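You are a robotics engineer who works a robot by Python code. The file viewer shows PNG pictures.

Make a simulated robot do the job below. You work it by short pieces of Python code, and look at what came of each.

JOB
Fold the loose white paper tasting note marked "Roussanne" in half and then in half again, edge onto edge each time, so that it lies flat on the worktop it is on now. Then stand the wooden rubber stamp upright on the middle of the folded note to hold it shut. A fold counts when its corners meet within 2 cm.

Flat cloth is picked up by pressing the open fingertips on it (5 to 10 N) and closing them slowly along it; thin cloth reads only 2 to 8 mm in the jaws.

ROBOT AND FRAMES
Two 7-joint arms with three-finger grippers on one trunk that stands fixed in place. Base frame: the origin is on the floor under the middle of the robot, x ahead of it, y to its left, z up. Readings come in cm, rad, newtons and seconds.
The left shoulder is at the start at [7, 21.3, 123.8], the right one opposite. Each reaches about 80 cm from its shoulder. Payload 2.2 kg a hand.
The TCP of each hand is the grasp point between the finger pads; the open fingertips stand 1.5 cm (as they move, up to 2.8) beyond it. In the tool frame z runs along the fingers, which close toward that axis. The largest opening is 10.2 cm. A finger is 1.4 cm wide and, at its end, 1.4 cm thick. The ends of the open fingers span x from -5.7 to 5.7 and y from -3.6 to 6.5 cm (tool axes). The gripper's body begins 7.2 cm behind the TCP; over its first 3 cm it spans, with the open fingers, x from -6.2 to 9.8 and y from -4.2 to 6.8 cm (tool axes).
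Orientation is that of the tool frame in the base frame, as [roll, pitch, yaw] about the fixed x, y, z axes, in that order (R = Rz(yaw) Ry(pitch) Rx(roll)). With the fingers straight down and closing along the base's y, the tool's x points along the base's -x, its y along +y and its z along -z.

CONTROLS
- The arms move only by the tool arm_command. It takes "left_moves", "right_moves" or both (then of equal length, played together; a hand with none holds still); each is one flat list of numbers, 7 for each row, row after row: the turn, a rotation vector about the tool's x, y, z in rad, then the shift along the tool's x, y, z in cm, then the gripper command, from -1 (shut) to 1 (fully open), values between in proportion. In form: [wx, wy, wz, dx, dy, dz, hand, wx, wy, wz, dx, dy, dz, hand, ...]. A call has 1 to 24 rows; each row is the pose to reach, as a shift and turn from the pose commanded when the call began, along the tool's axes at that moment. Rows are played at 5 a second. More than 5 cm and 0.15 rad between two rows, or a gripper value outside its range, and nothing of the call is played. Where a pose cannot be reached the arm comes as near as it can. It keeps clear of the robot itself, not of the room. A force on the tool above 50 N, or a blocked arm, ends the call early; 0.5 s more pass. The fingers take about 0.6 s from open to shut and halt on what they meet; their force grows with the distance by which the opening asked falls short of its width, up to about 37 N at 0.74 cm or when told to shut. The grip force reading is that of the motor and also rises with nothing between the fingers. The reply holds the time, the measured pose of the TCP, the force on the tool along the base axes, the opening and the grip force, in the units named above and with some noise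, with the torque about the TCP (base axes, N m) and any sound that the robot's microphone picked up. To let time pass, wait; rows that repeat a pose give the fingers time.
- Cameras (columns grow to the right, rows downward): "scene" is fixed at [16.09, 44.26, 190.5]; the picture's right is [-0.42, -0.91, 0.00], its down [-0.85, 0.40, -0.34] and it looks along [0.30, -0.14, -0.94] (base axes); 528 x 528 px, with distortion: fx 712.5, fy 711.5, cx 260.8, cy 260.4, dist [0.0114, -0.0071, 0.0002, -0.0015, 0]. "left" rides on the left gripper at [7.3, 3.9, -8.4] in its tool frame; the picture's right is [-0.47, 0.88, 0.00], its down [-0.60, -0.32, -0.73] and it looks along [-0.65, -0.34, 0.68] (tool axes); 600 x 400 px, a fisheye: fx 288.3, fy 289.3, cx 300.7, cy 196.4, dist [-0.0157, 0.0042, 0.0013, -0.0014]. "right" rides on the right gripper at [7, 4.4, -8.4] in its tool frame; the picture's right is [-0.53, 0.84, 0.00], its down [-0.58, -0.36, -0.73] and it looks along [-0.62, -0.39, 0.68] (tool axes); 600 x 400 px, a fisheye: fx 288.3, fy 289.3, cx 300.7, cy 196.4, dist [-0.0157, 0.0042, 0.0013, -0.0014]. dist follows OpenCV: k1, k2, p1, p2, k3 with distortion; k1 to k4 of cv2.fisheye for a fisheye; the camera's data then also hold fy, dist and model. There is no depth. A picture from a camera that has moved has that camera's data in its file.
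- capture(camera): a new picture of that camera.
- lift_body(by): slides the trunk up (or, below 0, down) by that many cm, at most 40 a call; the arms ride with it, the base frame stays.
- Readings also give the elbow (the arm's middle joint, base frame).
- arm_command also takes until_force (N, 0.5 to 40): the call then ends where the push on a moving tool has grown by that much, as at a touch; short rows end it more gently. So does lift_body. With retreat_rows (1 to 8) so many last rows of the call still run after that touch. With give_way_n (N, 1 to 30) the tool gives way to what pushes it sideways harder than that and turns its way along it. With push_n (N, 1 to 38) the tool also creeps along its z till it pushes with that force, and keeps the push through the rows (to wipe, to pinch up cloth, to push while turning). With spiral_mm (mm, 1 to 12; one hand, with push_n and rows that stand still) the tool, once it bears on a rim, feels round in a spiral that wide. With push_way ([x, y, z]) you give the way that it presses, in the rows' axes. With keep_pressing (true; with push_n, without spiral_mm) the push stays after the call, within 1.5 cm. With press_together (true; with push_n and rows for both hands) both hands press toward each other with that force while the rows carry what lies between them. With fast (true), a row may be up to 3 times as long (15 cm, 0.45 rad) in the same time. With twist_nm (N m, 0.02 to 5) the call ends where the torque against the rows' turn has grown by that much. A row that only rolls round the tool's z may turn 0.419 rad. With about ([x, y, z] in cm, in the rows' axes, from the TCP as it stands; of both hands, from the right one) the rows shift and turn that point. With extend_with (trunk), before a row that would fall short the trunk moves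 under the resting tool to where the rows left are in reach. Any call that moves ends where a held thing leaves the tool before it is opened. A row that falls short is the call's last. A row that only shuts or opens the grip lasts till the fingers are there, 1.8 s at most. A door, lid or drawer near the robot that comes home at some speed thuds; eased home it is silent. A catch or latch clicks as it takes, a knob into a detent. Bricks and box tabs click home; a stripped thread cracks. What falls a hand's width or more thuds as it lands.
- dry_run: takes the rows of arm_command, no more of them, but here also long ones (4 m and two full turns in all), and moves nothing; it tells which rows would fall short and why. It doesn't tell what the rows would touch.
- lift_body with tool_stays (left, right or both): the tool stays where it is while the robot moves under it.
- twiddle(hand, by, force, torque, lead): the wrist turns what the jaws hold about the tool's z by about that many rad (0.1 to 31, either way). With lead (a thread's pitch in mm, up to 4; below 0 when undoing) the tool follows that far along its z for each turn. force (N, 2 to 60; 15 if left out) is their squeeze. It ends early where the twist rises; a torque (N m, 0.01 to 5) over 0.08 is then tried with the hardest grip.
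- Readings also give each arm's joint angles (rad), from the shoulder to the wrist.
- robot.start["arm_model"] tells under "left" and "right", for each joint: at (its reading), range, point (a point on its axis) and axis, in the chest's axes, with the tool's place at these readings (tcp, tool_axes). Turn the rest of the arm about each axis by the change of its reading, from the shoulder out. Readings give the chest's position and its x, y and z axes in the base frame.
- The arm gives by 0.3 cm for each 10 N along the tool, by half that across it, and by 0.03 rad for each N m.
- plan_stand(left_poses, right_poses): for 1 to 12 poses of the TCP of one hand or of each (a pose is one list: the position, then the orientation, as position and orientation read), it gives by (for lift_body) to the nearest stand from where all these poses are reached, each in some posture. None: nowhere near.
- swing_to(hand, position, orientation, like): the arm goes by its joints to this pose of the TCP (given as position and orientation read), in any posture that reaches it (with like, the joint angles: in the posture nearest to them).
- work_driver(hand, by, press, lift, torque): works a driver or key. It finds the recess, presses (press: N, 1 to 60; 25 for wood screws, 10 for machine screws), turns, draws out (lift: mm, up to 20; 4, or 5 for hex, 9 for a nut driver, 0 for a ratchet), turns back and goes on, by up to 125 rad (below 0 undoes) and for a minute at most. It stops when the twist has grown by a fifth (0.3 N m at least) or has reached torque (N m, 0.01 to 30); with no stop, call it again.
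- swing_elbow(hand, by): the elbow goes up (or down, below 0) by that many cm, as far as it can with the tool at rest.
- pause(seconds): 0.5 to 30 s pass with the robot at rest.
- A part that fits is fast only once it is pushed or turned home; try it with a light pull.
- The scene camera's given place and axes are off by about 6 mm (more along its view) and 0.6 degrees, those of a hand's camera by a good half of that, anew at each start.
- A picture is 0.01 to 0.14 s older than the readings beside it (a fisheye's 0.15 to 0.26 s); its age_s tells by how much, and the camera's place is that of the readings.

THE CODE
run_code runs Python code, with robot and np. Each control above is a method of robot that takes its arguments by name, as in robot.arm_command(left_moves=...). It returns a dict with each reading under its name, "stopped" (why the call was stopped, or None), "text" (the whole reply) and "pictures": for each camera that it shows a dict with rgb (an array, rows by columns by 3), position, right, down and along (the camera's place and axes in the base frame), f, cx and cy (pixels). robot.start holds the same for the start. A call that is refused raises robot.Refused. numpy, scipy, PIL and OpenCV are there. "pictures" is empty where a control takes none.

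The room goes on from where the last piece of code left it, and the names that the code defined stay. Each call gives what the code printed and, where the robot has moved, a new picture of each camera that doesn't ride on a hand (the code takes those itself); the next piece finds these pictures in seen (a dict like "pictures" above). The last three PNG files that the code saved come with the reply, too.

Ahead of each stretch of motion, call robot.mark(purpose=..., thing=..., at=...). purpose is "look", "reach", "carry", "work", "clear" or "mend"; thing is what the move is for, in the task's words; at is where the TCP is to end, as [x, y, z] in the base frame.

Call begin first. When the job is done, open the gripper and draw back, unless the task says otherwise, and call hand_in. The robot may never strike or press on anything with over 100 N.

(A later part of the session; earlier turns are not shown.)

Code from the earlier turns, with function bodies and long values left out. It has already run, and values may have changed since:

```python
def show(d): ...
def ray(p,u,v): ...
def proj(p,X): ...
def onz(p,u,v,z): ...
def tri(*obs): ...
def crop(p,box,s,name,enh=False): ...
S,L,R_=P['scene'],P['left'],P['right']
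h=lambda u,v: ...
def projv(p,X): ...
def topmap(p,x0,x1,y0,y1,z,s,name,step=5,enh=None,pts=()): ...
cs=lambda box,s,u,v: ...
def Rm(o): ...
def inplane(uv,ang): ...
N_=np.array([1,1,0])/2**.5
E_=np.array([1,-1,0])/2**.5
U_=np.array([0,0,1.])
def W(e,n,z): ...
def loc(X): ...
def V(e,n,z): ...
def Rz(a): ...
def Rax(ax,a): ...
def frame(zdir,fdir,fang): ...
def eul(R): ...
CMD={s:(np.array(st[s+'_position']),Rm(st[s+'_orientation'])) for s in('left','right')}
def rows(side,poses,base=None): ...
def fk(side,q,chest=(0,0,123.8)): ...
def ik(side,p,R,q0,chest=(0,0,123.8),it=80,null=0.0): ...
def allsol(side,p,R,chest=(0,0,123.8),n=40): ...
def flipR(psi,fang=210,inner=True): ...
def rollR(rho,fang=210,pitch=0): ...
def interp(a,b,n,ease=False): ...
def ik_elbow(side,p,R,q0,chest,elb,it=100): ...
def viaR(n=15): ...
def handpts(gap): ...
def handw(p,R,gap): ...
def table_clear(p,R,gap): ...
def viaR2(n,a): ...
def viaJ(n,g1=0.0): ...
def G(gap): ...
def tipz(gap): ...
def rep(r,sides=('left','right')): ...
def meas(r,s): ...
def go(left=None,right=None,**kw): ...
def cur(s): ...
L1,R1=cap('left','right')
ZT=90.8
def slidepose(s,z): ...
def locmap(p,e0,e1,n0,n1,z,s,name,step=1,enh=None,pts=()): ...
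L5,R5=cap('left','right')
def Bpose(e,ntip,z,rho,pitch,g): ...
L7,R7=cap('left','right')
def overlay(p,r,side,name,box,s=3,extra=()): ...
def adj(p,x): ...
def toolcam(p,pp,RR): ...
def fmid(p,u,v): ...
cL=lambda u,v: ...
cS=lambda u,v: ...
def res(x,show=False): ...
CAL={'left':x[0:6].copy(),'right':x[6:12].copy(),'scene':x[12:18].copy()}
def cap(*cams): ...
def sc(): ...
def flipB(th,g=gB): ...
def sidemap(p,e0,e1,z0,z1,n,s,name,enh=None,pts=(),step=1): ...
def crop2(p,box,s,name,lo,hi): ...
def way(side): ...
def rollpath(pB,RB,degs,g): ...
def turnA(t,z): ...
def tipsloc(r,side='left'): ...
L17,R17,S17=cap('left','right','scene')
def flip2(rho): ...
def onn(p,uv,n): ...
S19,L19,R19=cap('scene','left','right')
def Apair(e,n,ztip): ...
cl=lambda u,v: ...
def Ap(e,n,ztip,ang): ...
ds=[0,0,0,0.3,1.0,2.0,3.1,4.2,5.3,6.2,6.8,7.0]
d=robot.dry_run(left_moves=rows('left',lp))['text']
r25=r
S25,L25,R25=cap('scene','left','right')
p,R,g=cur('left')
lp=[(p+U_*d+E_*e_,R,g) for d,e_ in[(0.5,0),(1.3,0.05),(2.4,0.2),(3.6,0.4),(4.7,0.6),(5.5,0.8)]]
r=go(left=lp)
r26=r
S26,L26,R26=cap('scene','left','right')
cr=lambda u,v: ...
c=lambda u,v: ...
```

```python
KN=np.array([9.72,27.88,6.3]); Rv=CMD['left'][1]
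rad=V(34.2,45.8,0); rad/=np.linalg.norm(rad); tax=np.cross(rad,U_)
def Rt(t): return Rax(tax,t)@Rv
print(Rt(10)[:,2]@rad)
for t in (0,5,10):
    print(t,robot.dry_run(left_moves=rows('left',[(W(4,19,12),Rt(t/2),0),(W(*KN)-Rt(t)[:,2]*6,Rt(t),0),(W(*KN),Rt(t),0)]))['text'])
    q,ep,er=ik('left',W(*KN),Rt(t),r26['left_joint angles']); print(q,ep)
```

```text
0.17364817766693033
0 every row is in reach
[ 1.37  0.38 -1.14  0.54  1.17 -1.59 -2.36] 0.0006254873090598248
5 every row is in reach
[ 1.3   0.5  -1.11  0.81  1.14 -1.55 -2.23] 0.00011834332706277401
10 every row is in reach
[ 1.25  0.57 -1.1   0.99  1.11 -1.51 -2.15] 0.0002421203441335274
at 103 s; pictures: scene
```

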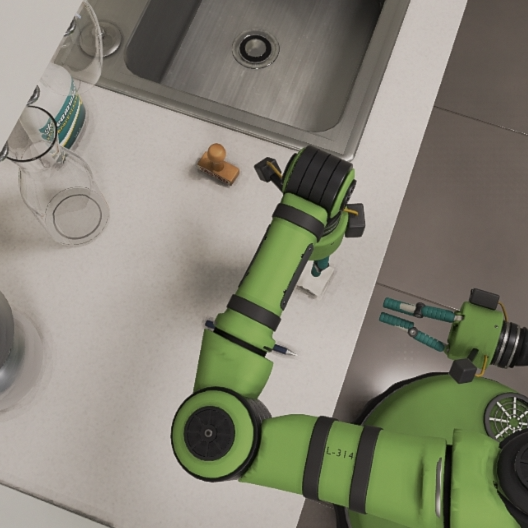

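```python
a=cur('left'); l0=loc(a[0]); l1=KN+[0,0,5.6]; n=9; lp=[]
for i in range(1,n+1):
    t=i/n; u=0.35*t+0.65*(3*t*t-2*t**3); l=l0+(l1-l0)*u; l[2]=l0[2]+(l1[2]-l0[2])*min(1,t*1.6)+1.0*np.sin(np.pi*t)
    lp.append((W(*l),Rv,a[2]+(G(5.6)-a[2])*u))
d=robot.dry_run(left_moves=rows('left',lp))['text']; assert 'every row' in d
robot.mark(purpose='reach',thing='rubber stamp',at=list(map(float,W(*KN))))
r=go(left=lp); r27=r
S27,R27,L27=cap('scene','right','left')
```

```text
t 105.2 stopped None
left loc [ 9.55 28.09 11.5 ] F [1.4, 0.7, 0.6] M [0.02, 0.03, 0.0] gap 5.37 gf 0.1 q [1.452, 0.394, -1.119, 0.564, 1.171, -1.693, -2.354] elb [-10.51   8.99  30.84]
at 105 s; pictures: scene, scene.png, right.png, left.png
```

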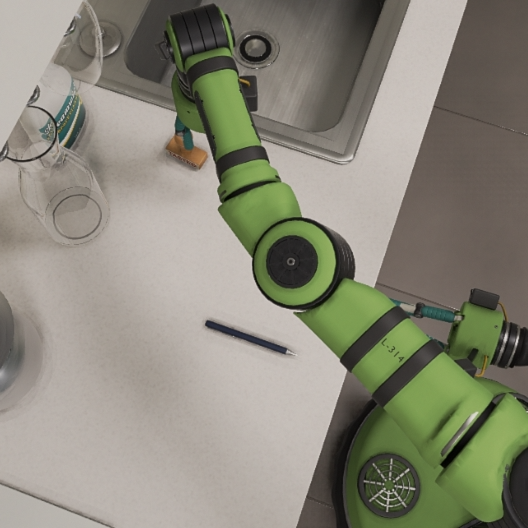

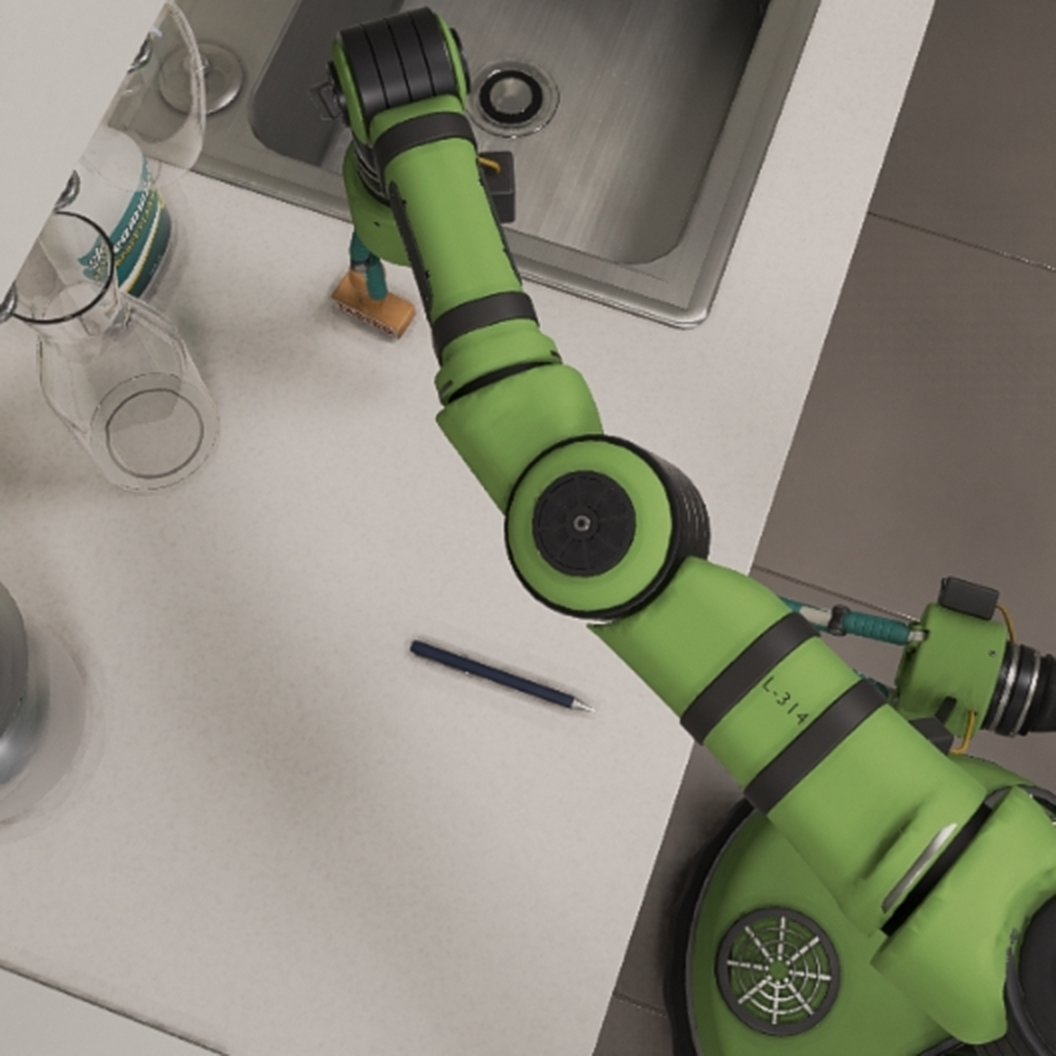

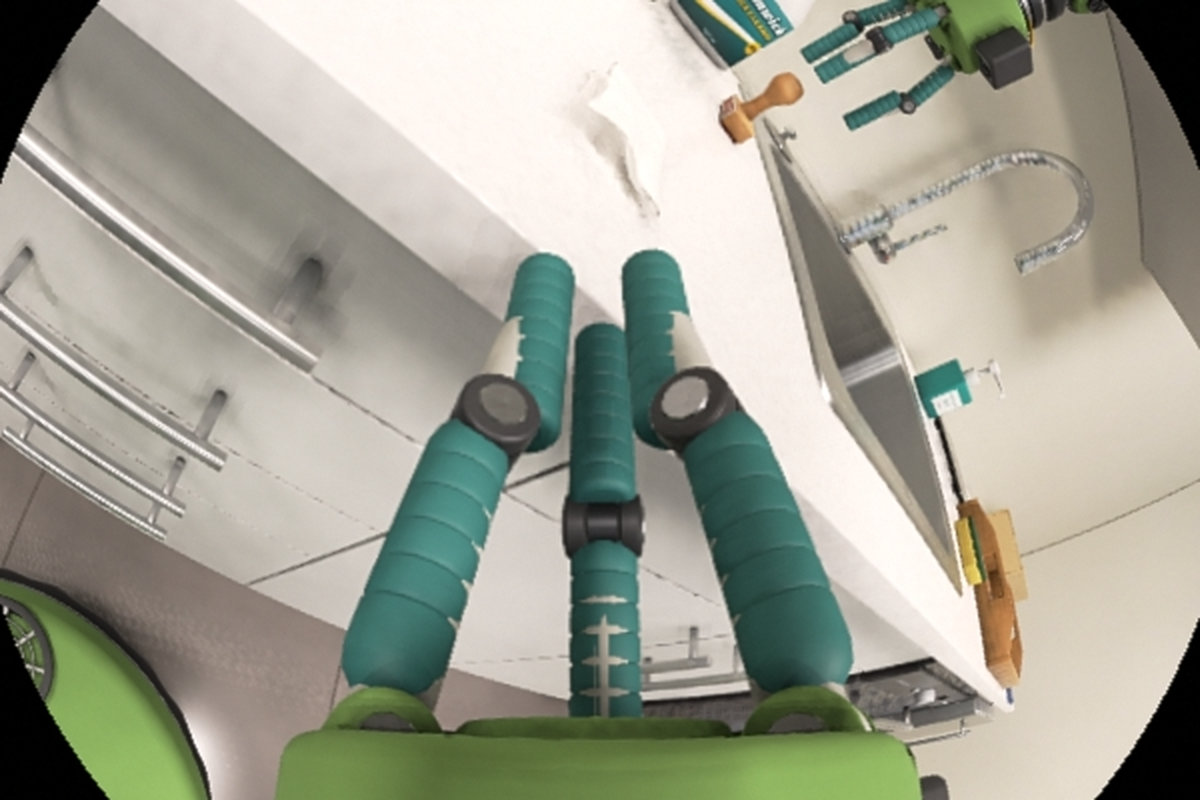

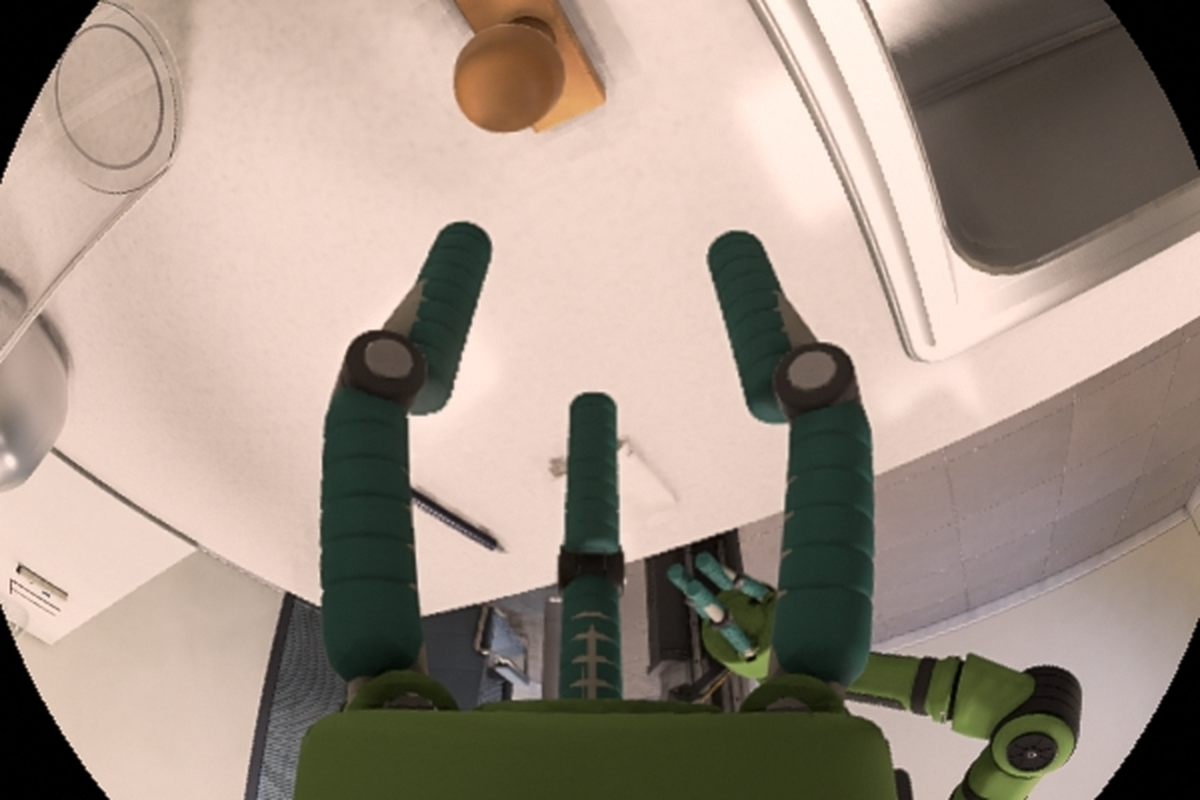

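```python
print(r27['text'].split('\n')[-3:])
S28,R28,L28=cap('scene','right','left')
X,e=tri((L28,*h(509,77)),(R28,*h(787,89))); print('knob',loc(X),e)
print('knob on z=6.3',loc(onz(L28,*h(509,77),ZT+6.3)), 'diam',2*np.linalg.norm(onz(L28,*h(509,77),ZT+6.3)-L28['position'])*np.sin(55/2/288.3))
for uv in[(605,96),(535,131)]: print('base L',loc(onz(L28,*h(*uv),ZT+2.0)))
for uv in[(332,296),(397,334),(415,308)]: print('base S',loc(onz(S28,*h(*uv),ZT+2.0)))
crop(S28,(150,115,230,185),10,'a.png'); crop(S28,(40,0,140,110),8,'b.png')
Sx=adj(S,CAL['scene']); R5c=adj(R5,CAL['right']); R7c=adj(R7,CAL['right']); R1c=adj(R1,CAL['right'])
X,e=tri((R1c,*h(675,183)),(R17,*h(378,196)),(R7c,*h(455,256))); print('glass rim',loc(X),e)
X,e=tri((R1c,*h(675,232)),(R17,*h(346,243)),(R7c,*h(433,304))); print('glass belly',loc(X),e)
```

```text
['chest position: [-0.12, 0.03, 123.85]', 'chest axes: [[1.0, 0.0, 0.0], [0.0, 1.0, 0.0], [0.0, 0.0, 1.0]]', 'stops so far: 1, the hardest at 52 N']
knob [10.66 33.36  6.  ] [0.15, 0.15]
knob on z=6.3 [10.89 33.34  6.3 ] diam 2.788422990127401
base L [11.7 30.4  2. ]
base L [ 9.12 30.72  2.  ]
base S [ 9.93 36.44  2.  ]
base S [ 8.63 30.59  2.  ]
base S [11.15 30.11  2.  ]
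glass rim [ 3.17 42.01 30.47] [0.71, 0.48, 0.27]
glass belly [ 2.57 38.99 35.4 ] [0.15, 0.2, 0.19]
at 105 s; pictures: left.png, a.png, b.png
```

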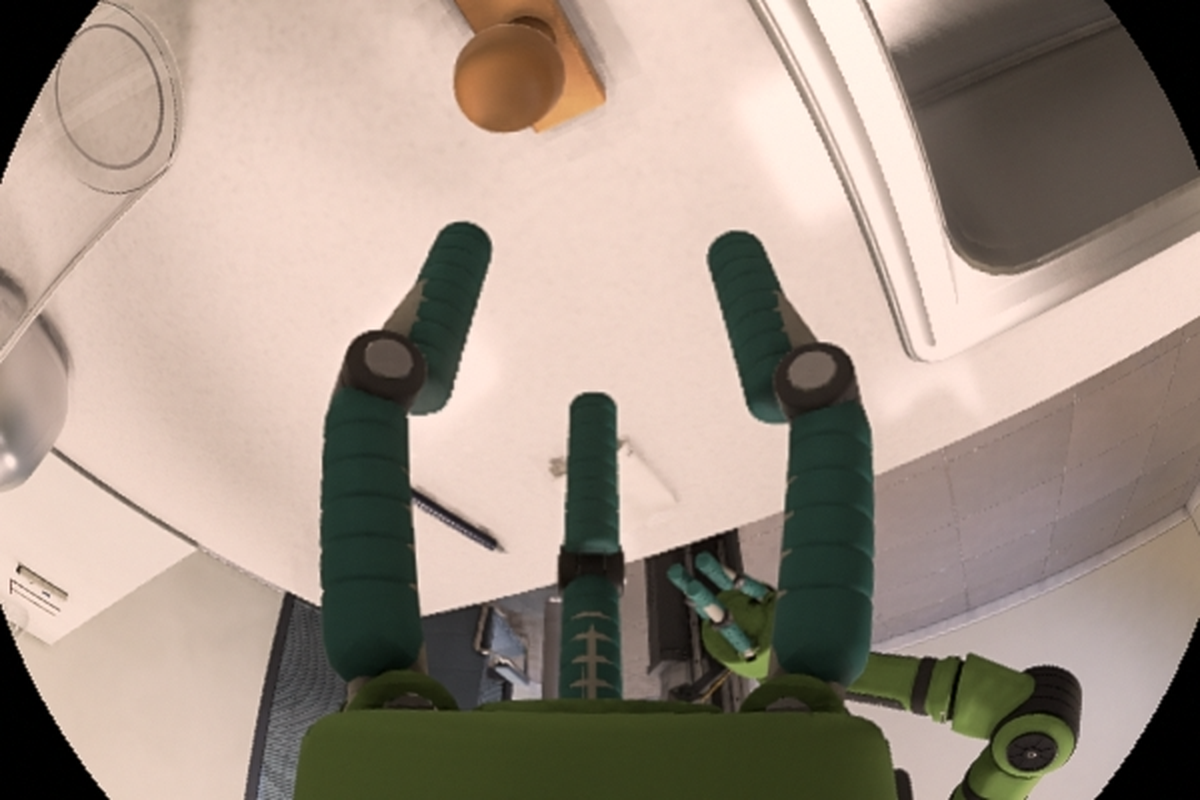

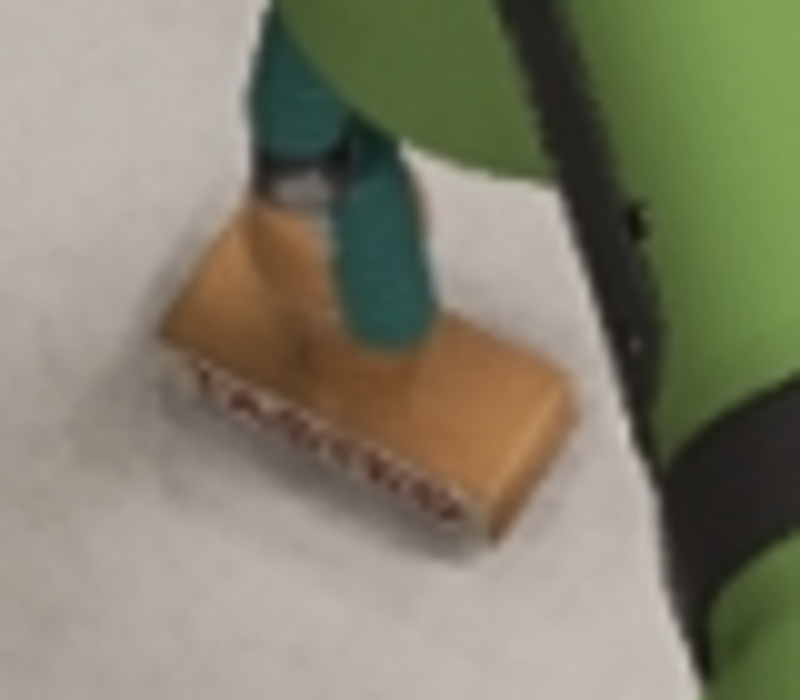

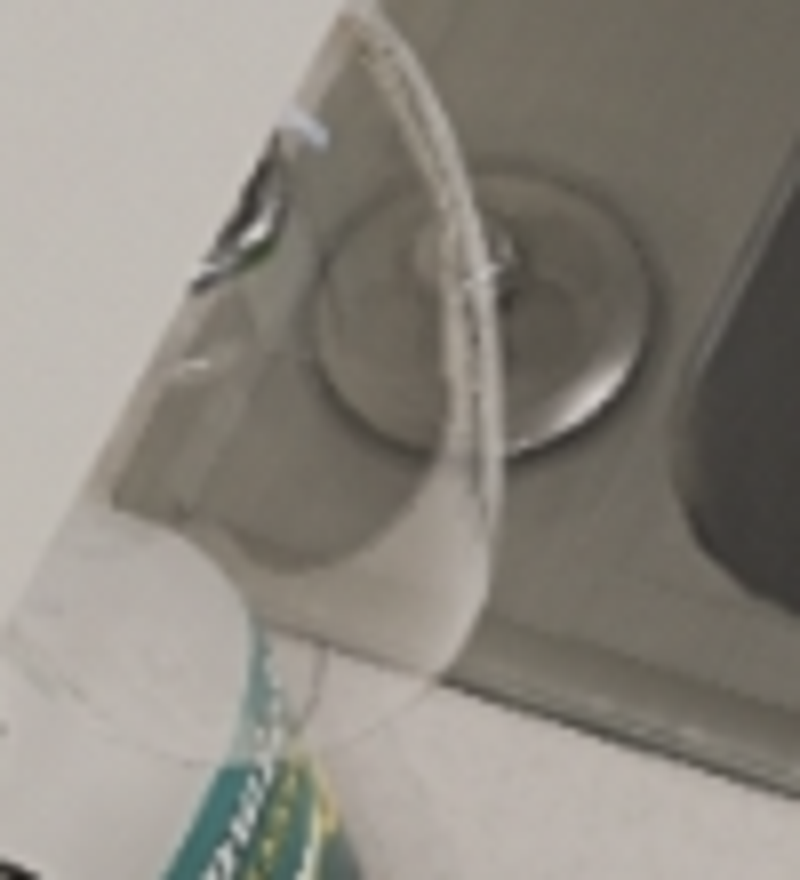

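```python
KN=np.array([10.65,33.3,6.2]); rad=V(0.4,0.92,0); rad/=np.linalg.norm(rad); tax=np.cross(rad,U_)
RG=Rax(tax,16)@Rv; zg=RG[:,2]
pre=(W(*KN)-zg*6.1,RG,G(5.6)); grasp=(W(*KN)-zg*1.45,RG,G(4.0))
lp=interp(cur('left'),pre,5,True); lp=[(p+U_*0.4*np.sin(np.pi*(i+1)/5),R,g) for i,(p,R,g) in enumerate(lp)]
d=robot.dry_run(left_moves=rows('left',lp+[grasp]))['text']; print(d); assert 'every row' in d
for p,R,g in lp+[grasp]:
    w=loc(p-R[:,2]*21.35); print(w,round(np.hypot(w[0]-2.6,w[1]-39.3),1))
robot.mark(purpose='reach',thing='rubber stamp',at=list(map(float,grasp[0])))
r=go(left=lp); r29=r
S29,R29,L29=cap('scene','right','left')
```

```text
every row is in reach
[ 9.4  27.64 33.49] 13.5
[ 8.93 27.29 33.57] 13.6
[ 8.41 26.91 33.41] 13.7
[ 7.94 26.58 33.03] 13.8
[ 7.63 26.36 32.59] 13.9
[ 8.14 27.54 28.12] 13.0
t 106.8 stopped None
left loc [10.03 31.71 11.78] F [-0.7, 0.7, 0.4] M [0.02, 0.0, 0.03] gap 5.37 gf 0.0 q [1.375, 0.55, -1.122, 0.888, 1.058, -1.506, -2.208] elb [-15.15  10.66  29.07]
at 107 s; pictures: scene, scene.png, right.png, left.png
```

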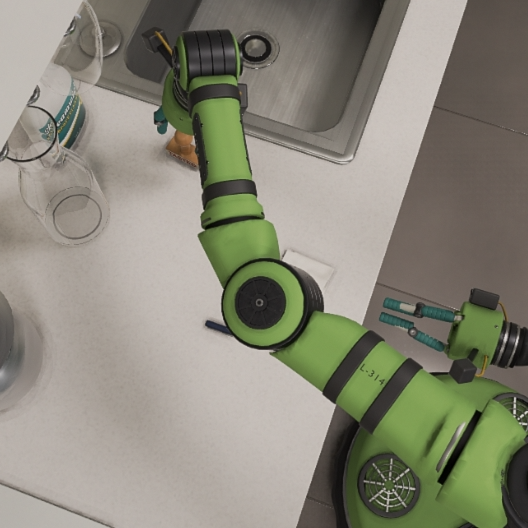

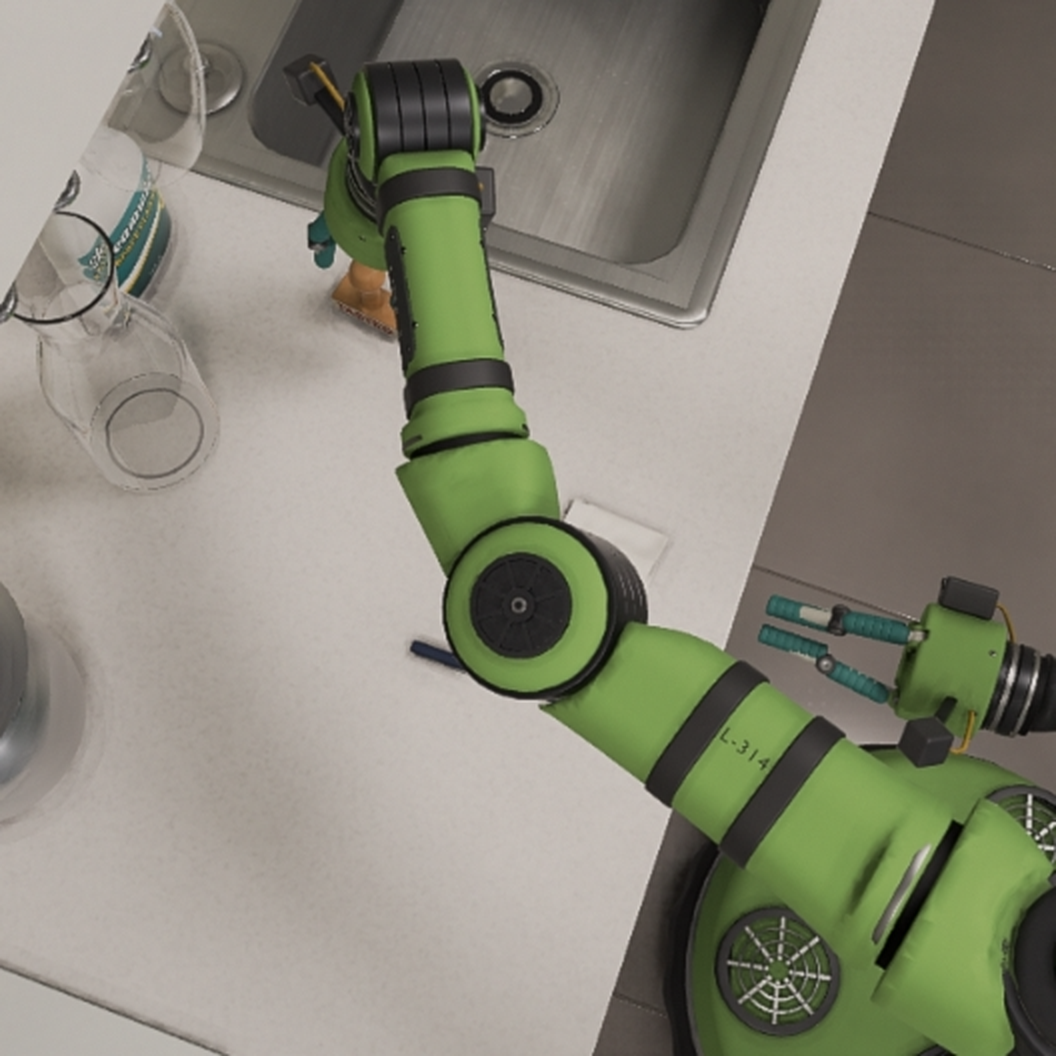

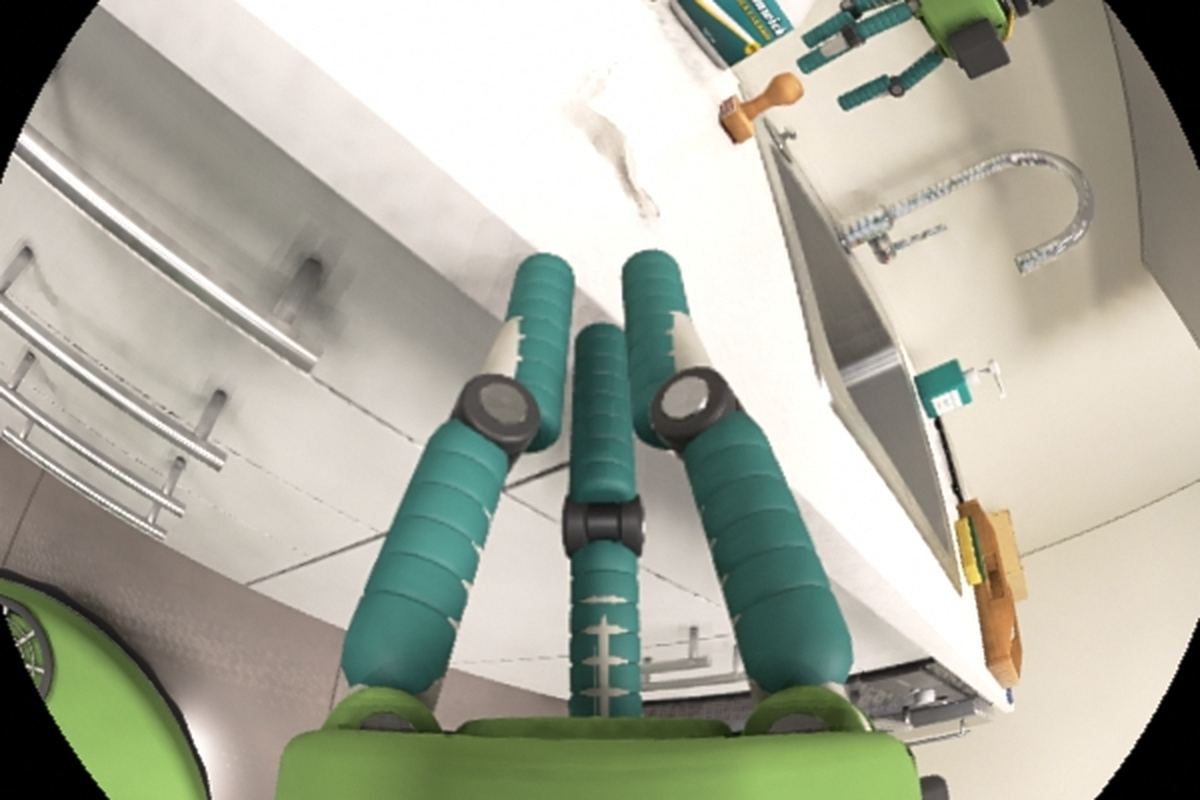

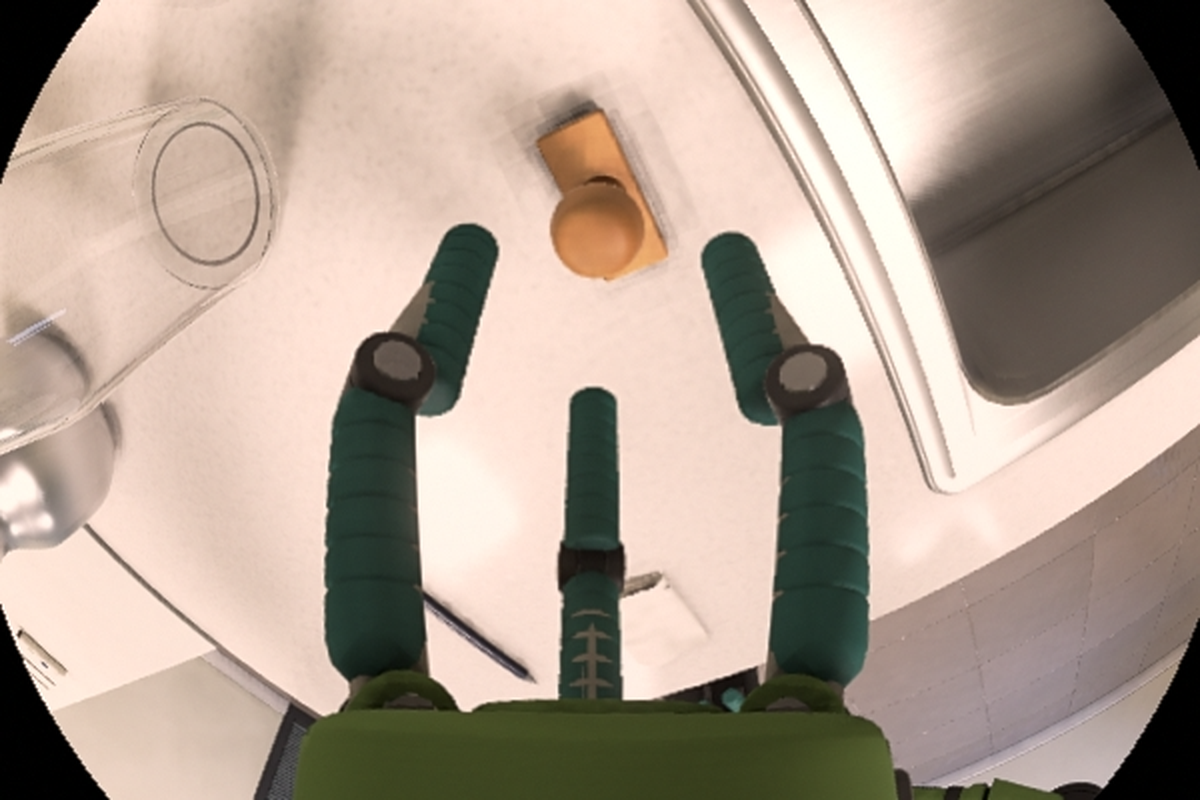

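```python
X,e=tri((L29,*h(597,230)),(R29,*h(787,89)),(L28,*h(509,77))); print(loc(X),e)
Xk=onz(L29,*h(597,230),ZT+6.15); print(loc(Xk))
pp,RR=meas(r29,'left'); off=RR.T@(Xk-pp); print('knob in tool',off)
assert np.hypot(off[0],off[1])<0.7
p,R,g=cur('left'); dv=R@np.array([off[0]*0.7,off[1]*0.7,off[2]-1.4])
lp=[(p+dv*t,R,G(gp)) for t,gp in[(0.15,5.6),(0.42,5.4),(0.7,5.1),(0.92,4.6),(1,3.9),(1,3.2),(1,2.6),(1,2.0),(1,2.0)]]
d=robot.dry_run(left_moves=rows('left',lp))['text']; assert 'every row' in d
robot.mark(purpose='reach',thing='rubber stamp',at=list(map(float,lp[-1][0])))
r=go(left=lp); r30=r
S30,R30,L30=cap('scene','right','left')
```

```text
[10.74 33.38  6.  ] [0.11, 0.19, 0.1]
[10.88 33.42  6.15]
knob in tool [0.27 0.16 5.93]
t 109.5 stopped None
left loc [10.53 33.1   7.31] F [0.0, -0.4, -0.6] M [0.01, -0.02, -0.04] gap 2.31 gf 22.2 q [1.337, 0.469, -1.126, 0.695, 1.038, -1.386, -2.295] elb [-13.01   9.76  27.65]
at 110 s; pictures: scene, scene.png, right.png, left.png
```

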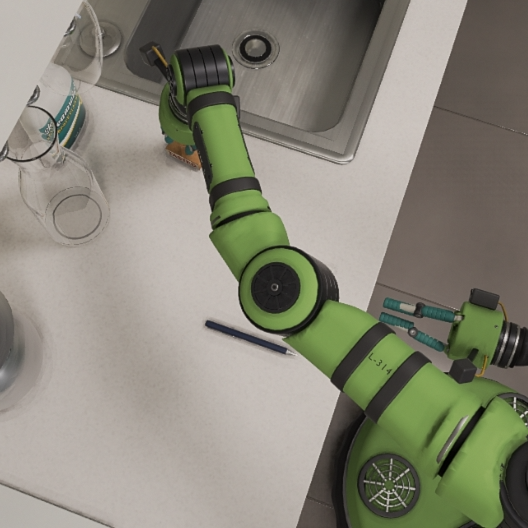

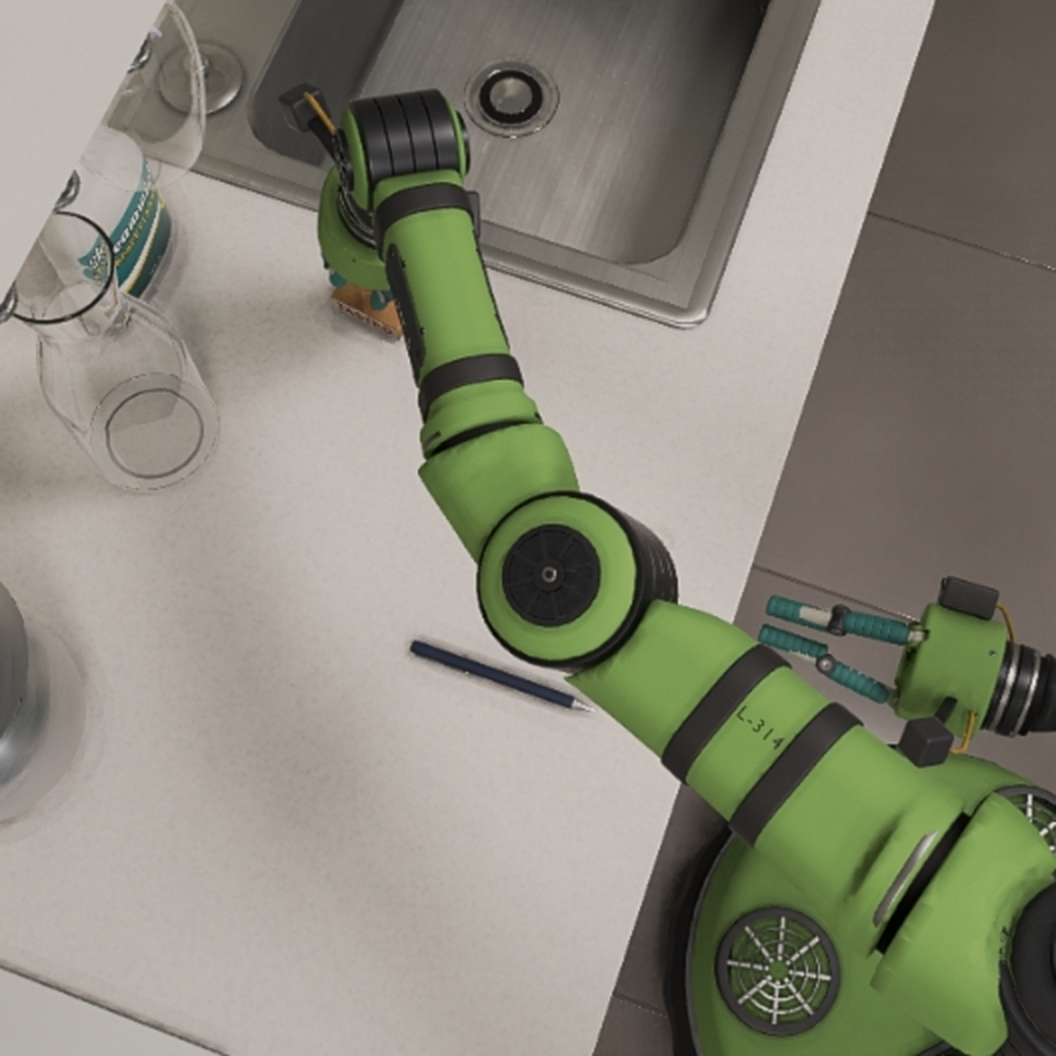

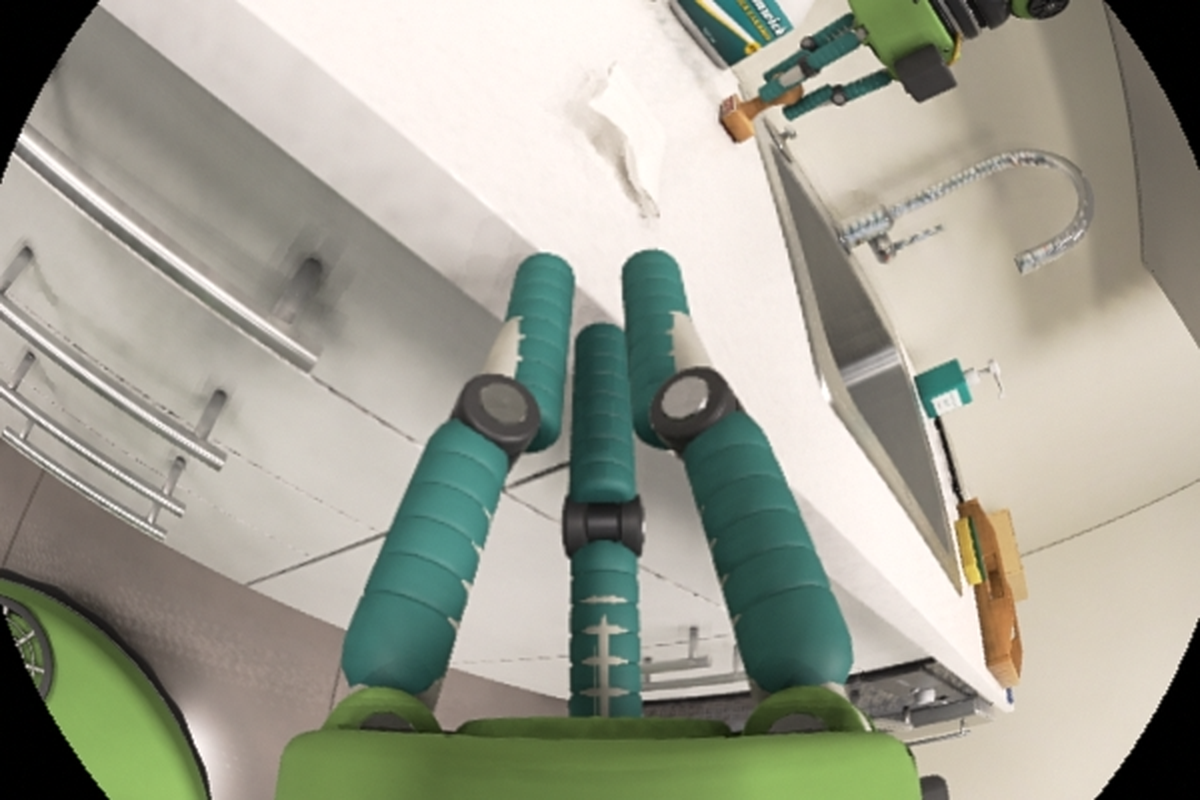

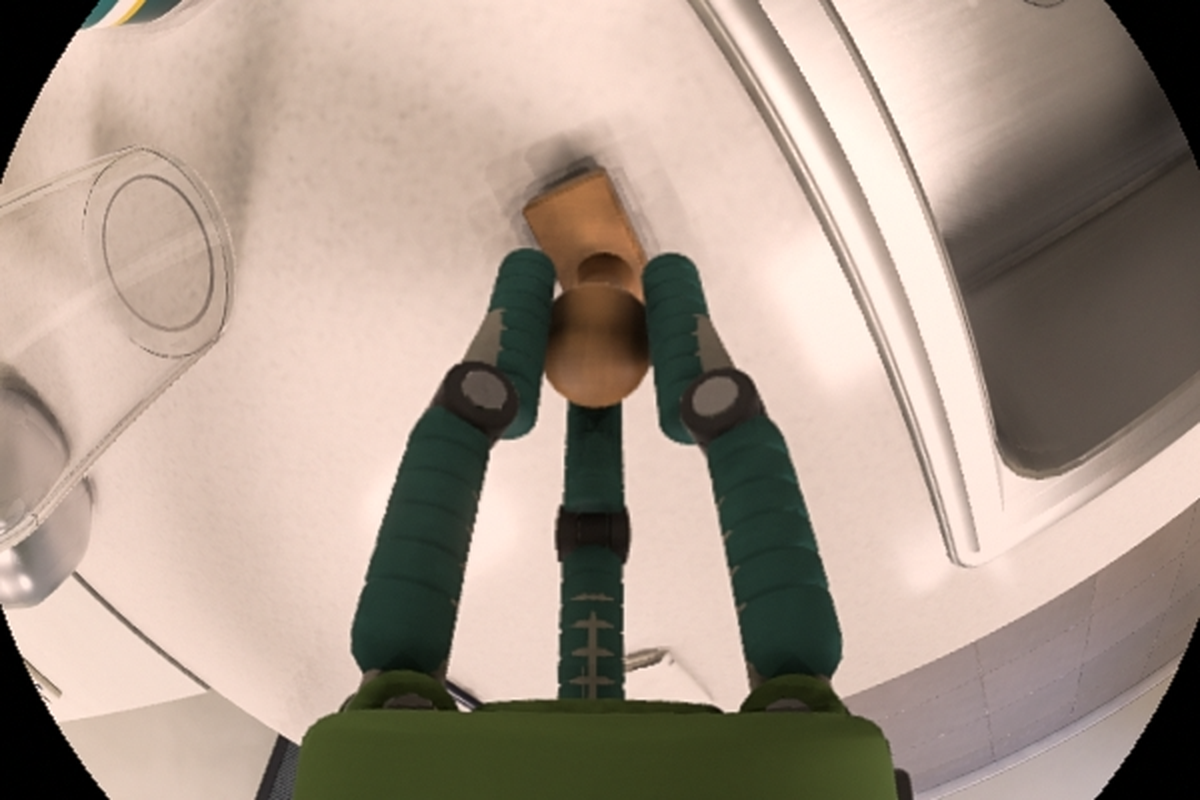

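```python
p,R,g=cur('left'); pm=meas(r30,'left')[0]
foot_off=W(10.8,33.4,0)-pm; print(foot_off@np.c_[E_,N_,U_])
PCN=np.array([-1.4,10.15])
def stampose(e,n,z,yaw,g_=None): return (W(e,n,z)-Rz(yaw)@foot_off,Rz(yaw)@RG,g if g_ is None else g_)
f0=loc(p+foot_off); print(f0)
lp=[]; n=13
zs=[0.7,1.9,3.2,4.2,4.8,5.1,5.2,5.1,4.8,4.4,3.9,3.4,3.1]
for i in range(n):
    u=max(0,(i-0.3)/(n-1.3)); u=3*u*u-2*u**3
    en=f0[:2]*(1-u)+PCN*u; lp.append(stampose(*en,f0[2]*(1-u)+zs[i],5.5*u))
d=robot.dry_run(left_moves=rows('left',lp))['text']; print(d); assert 'every row' in d
robot.mark(purpose='carry',thing='rubber stamp',at=list(map(float,stampose(*PCN,0.4,5.5)[0])))
r=go(left=lp); r31=r
S31,R31,L31=cap('scene','right','left')
```

```text
[ 0.27  0.3  -7.31]
[10.88 33.37  0.46]
every row is in reach
t 112.7 stopped None
left loc [-1.73  9.81 10.25] F [0.0, 0.6, -0.1] M [0.03, 0.0, -0.01] gap 2.31 gf 22.2 q [1.105, 1.033, -1.115, 2.234, 1.136, -1.749, -1.299] elb [-30.42  10.99  26.3 ]
at 113 s; pictures: scene, scene.png, right.png, left.png
```

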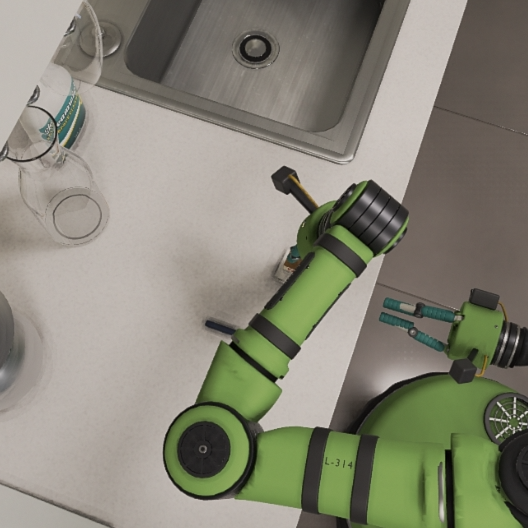

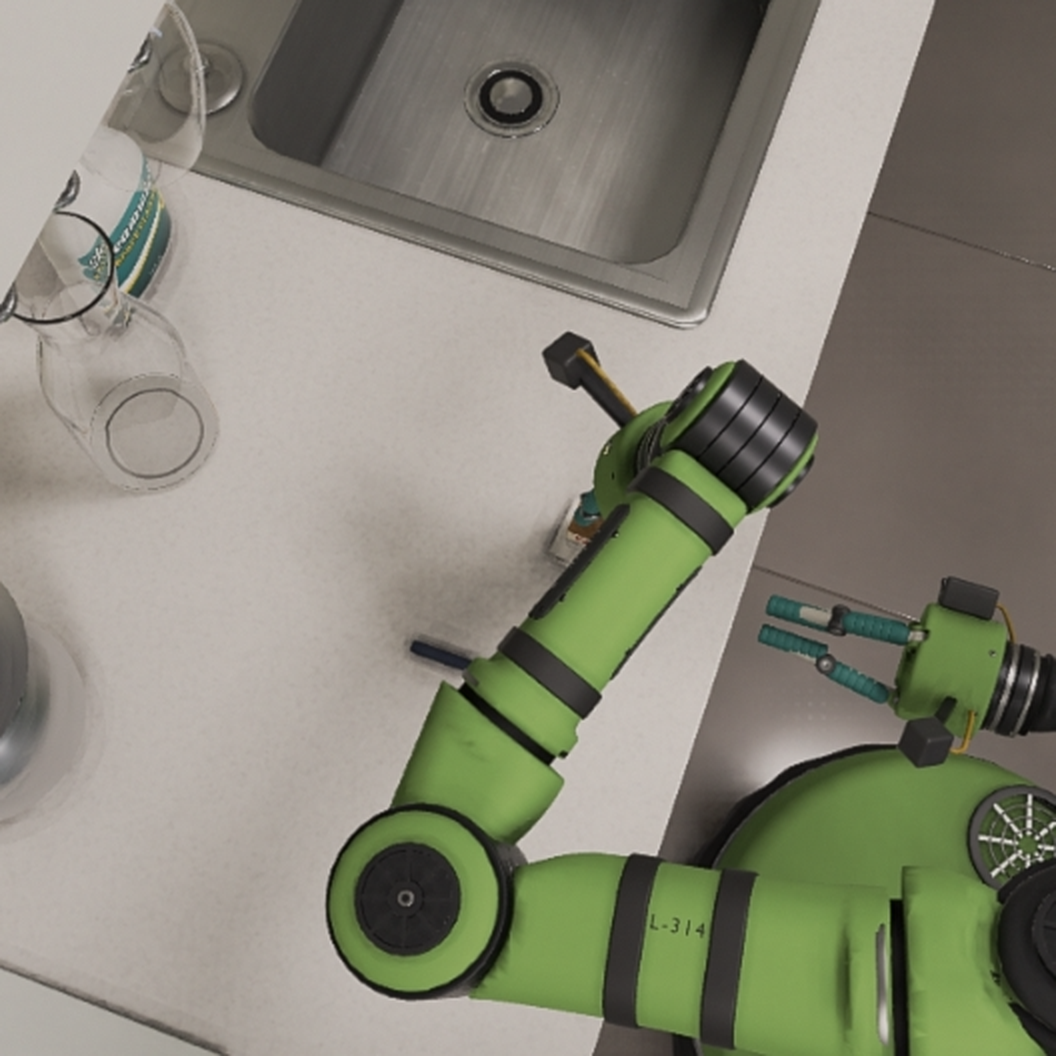

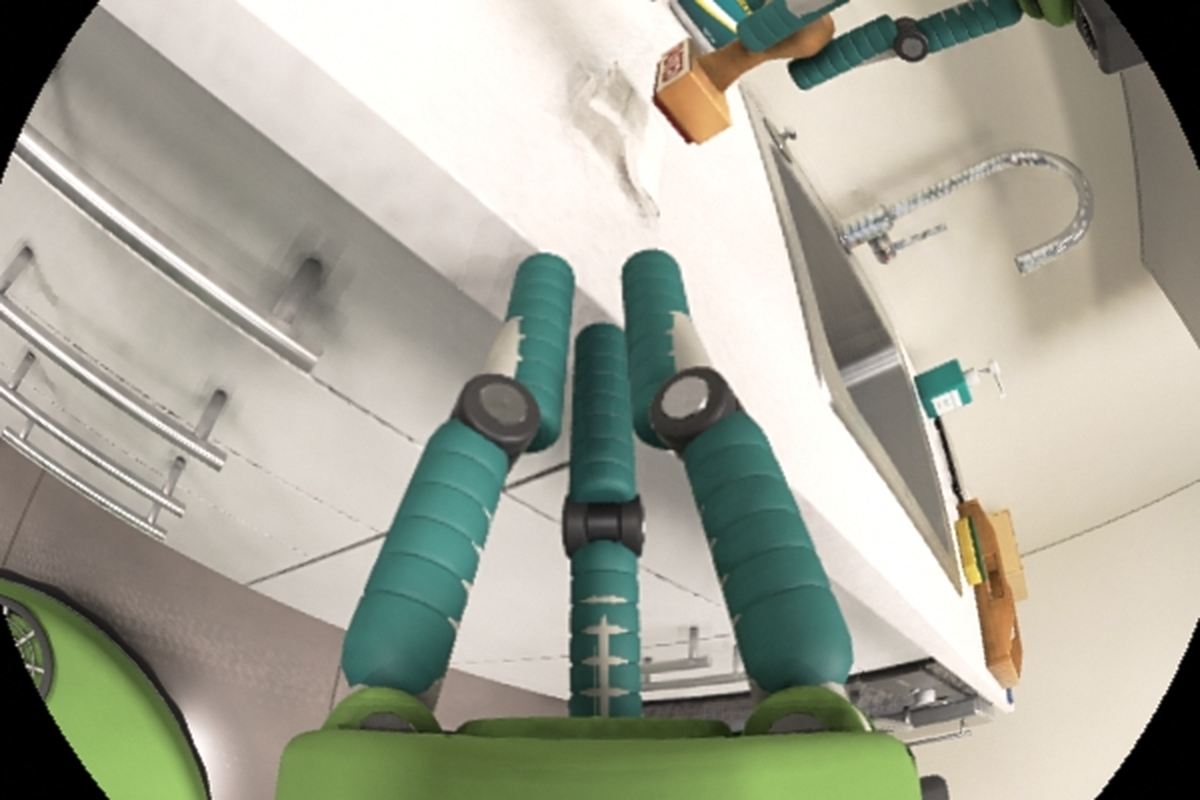

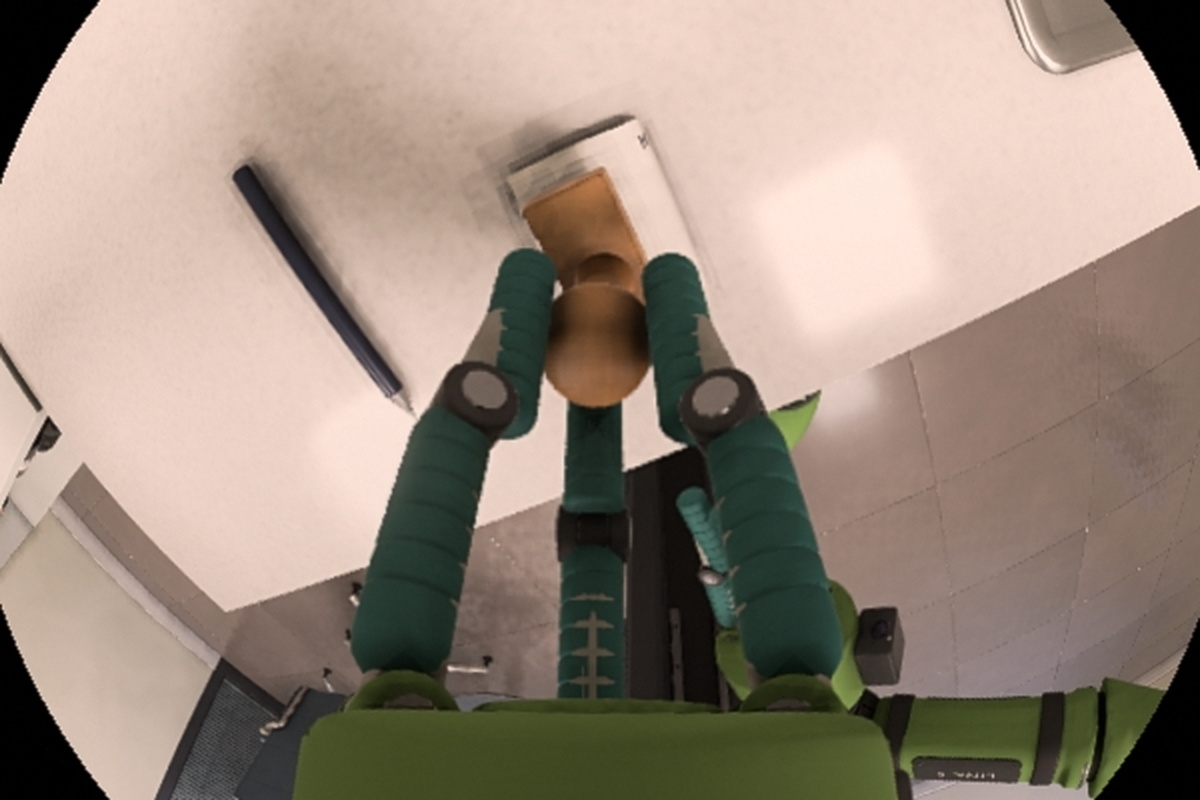

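```python
a1,a2=loc(onz(L31,*h(523,212),ZT+4.95)),loc(onz(L31,*h(604,166),ZT+4.95)); b1,b2=loc(onz(L31,*h(508,176),ZT+0.5)),loc(onz(L31,*h(637,118),ZT+0.45))
ax=np.array([np.sin(np.radians(6.5)),np.cos(np.radians(6.5))])
cs_=(a1+a2)[:2]/2-ax*3.0; cp_=(b1+b2)[:2]/2-ax*3.68; print(a1,a2,b1,b2,cs_,cp_)
dlt=cp_-cs_; print(dlt); assert np.linalg.norm(dlt)<0.8
tgt=PCN+dlt*0.8
lp=[stampose(*(PCN+(tgt-PCN)*min(1,(i+1)/3)),z,5.5) for i,z in enumerate([2.6,2.1,1.7,1.35,1.05,0.85,0.7,0.58,0.46,0.34,0.22,0.1,0.0,-0.1,-0.2,-0.3])]
r=go(left=lp,until_force=5); r32=r; print(loc(meas(r,'left')[0]+Rz(5.5)@foot_off))
S32,R32,L32=cap('scene','right','left')
crop2(R32,(270,10,390,125),8,'a.png',120,255)
```

```text
[-2.47 13.06  4.95] [ 0.22 13.11  4.95] [-3.51 13.99  0.5 ] [ 1.54 13.59  0.45] [-1.47 10.1 ] [-1.4  10.13]
[0.07 0.03]
t 116.0 stopped stopped in row 14 (left hand): the force on the tool changed by as much as was asked; the commanded pose now lies on the row's line, as far along as the tool got
left loc [-1.8   9.84  7.67] F [-0.2, 0.7, 3.8] M [0.03, -0.03, -0.02] gap 2.31 gf 21.8 q [1.047, 1.035, -1.15, 2.22, 1.061, -1.689, -1.302] elb [-30.75  11.02  24.97]
[-1.55 10.17  0.36]
at 116 s; pictures: scene, right.png, left.png, a.png
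```

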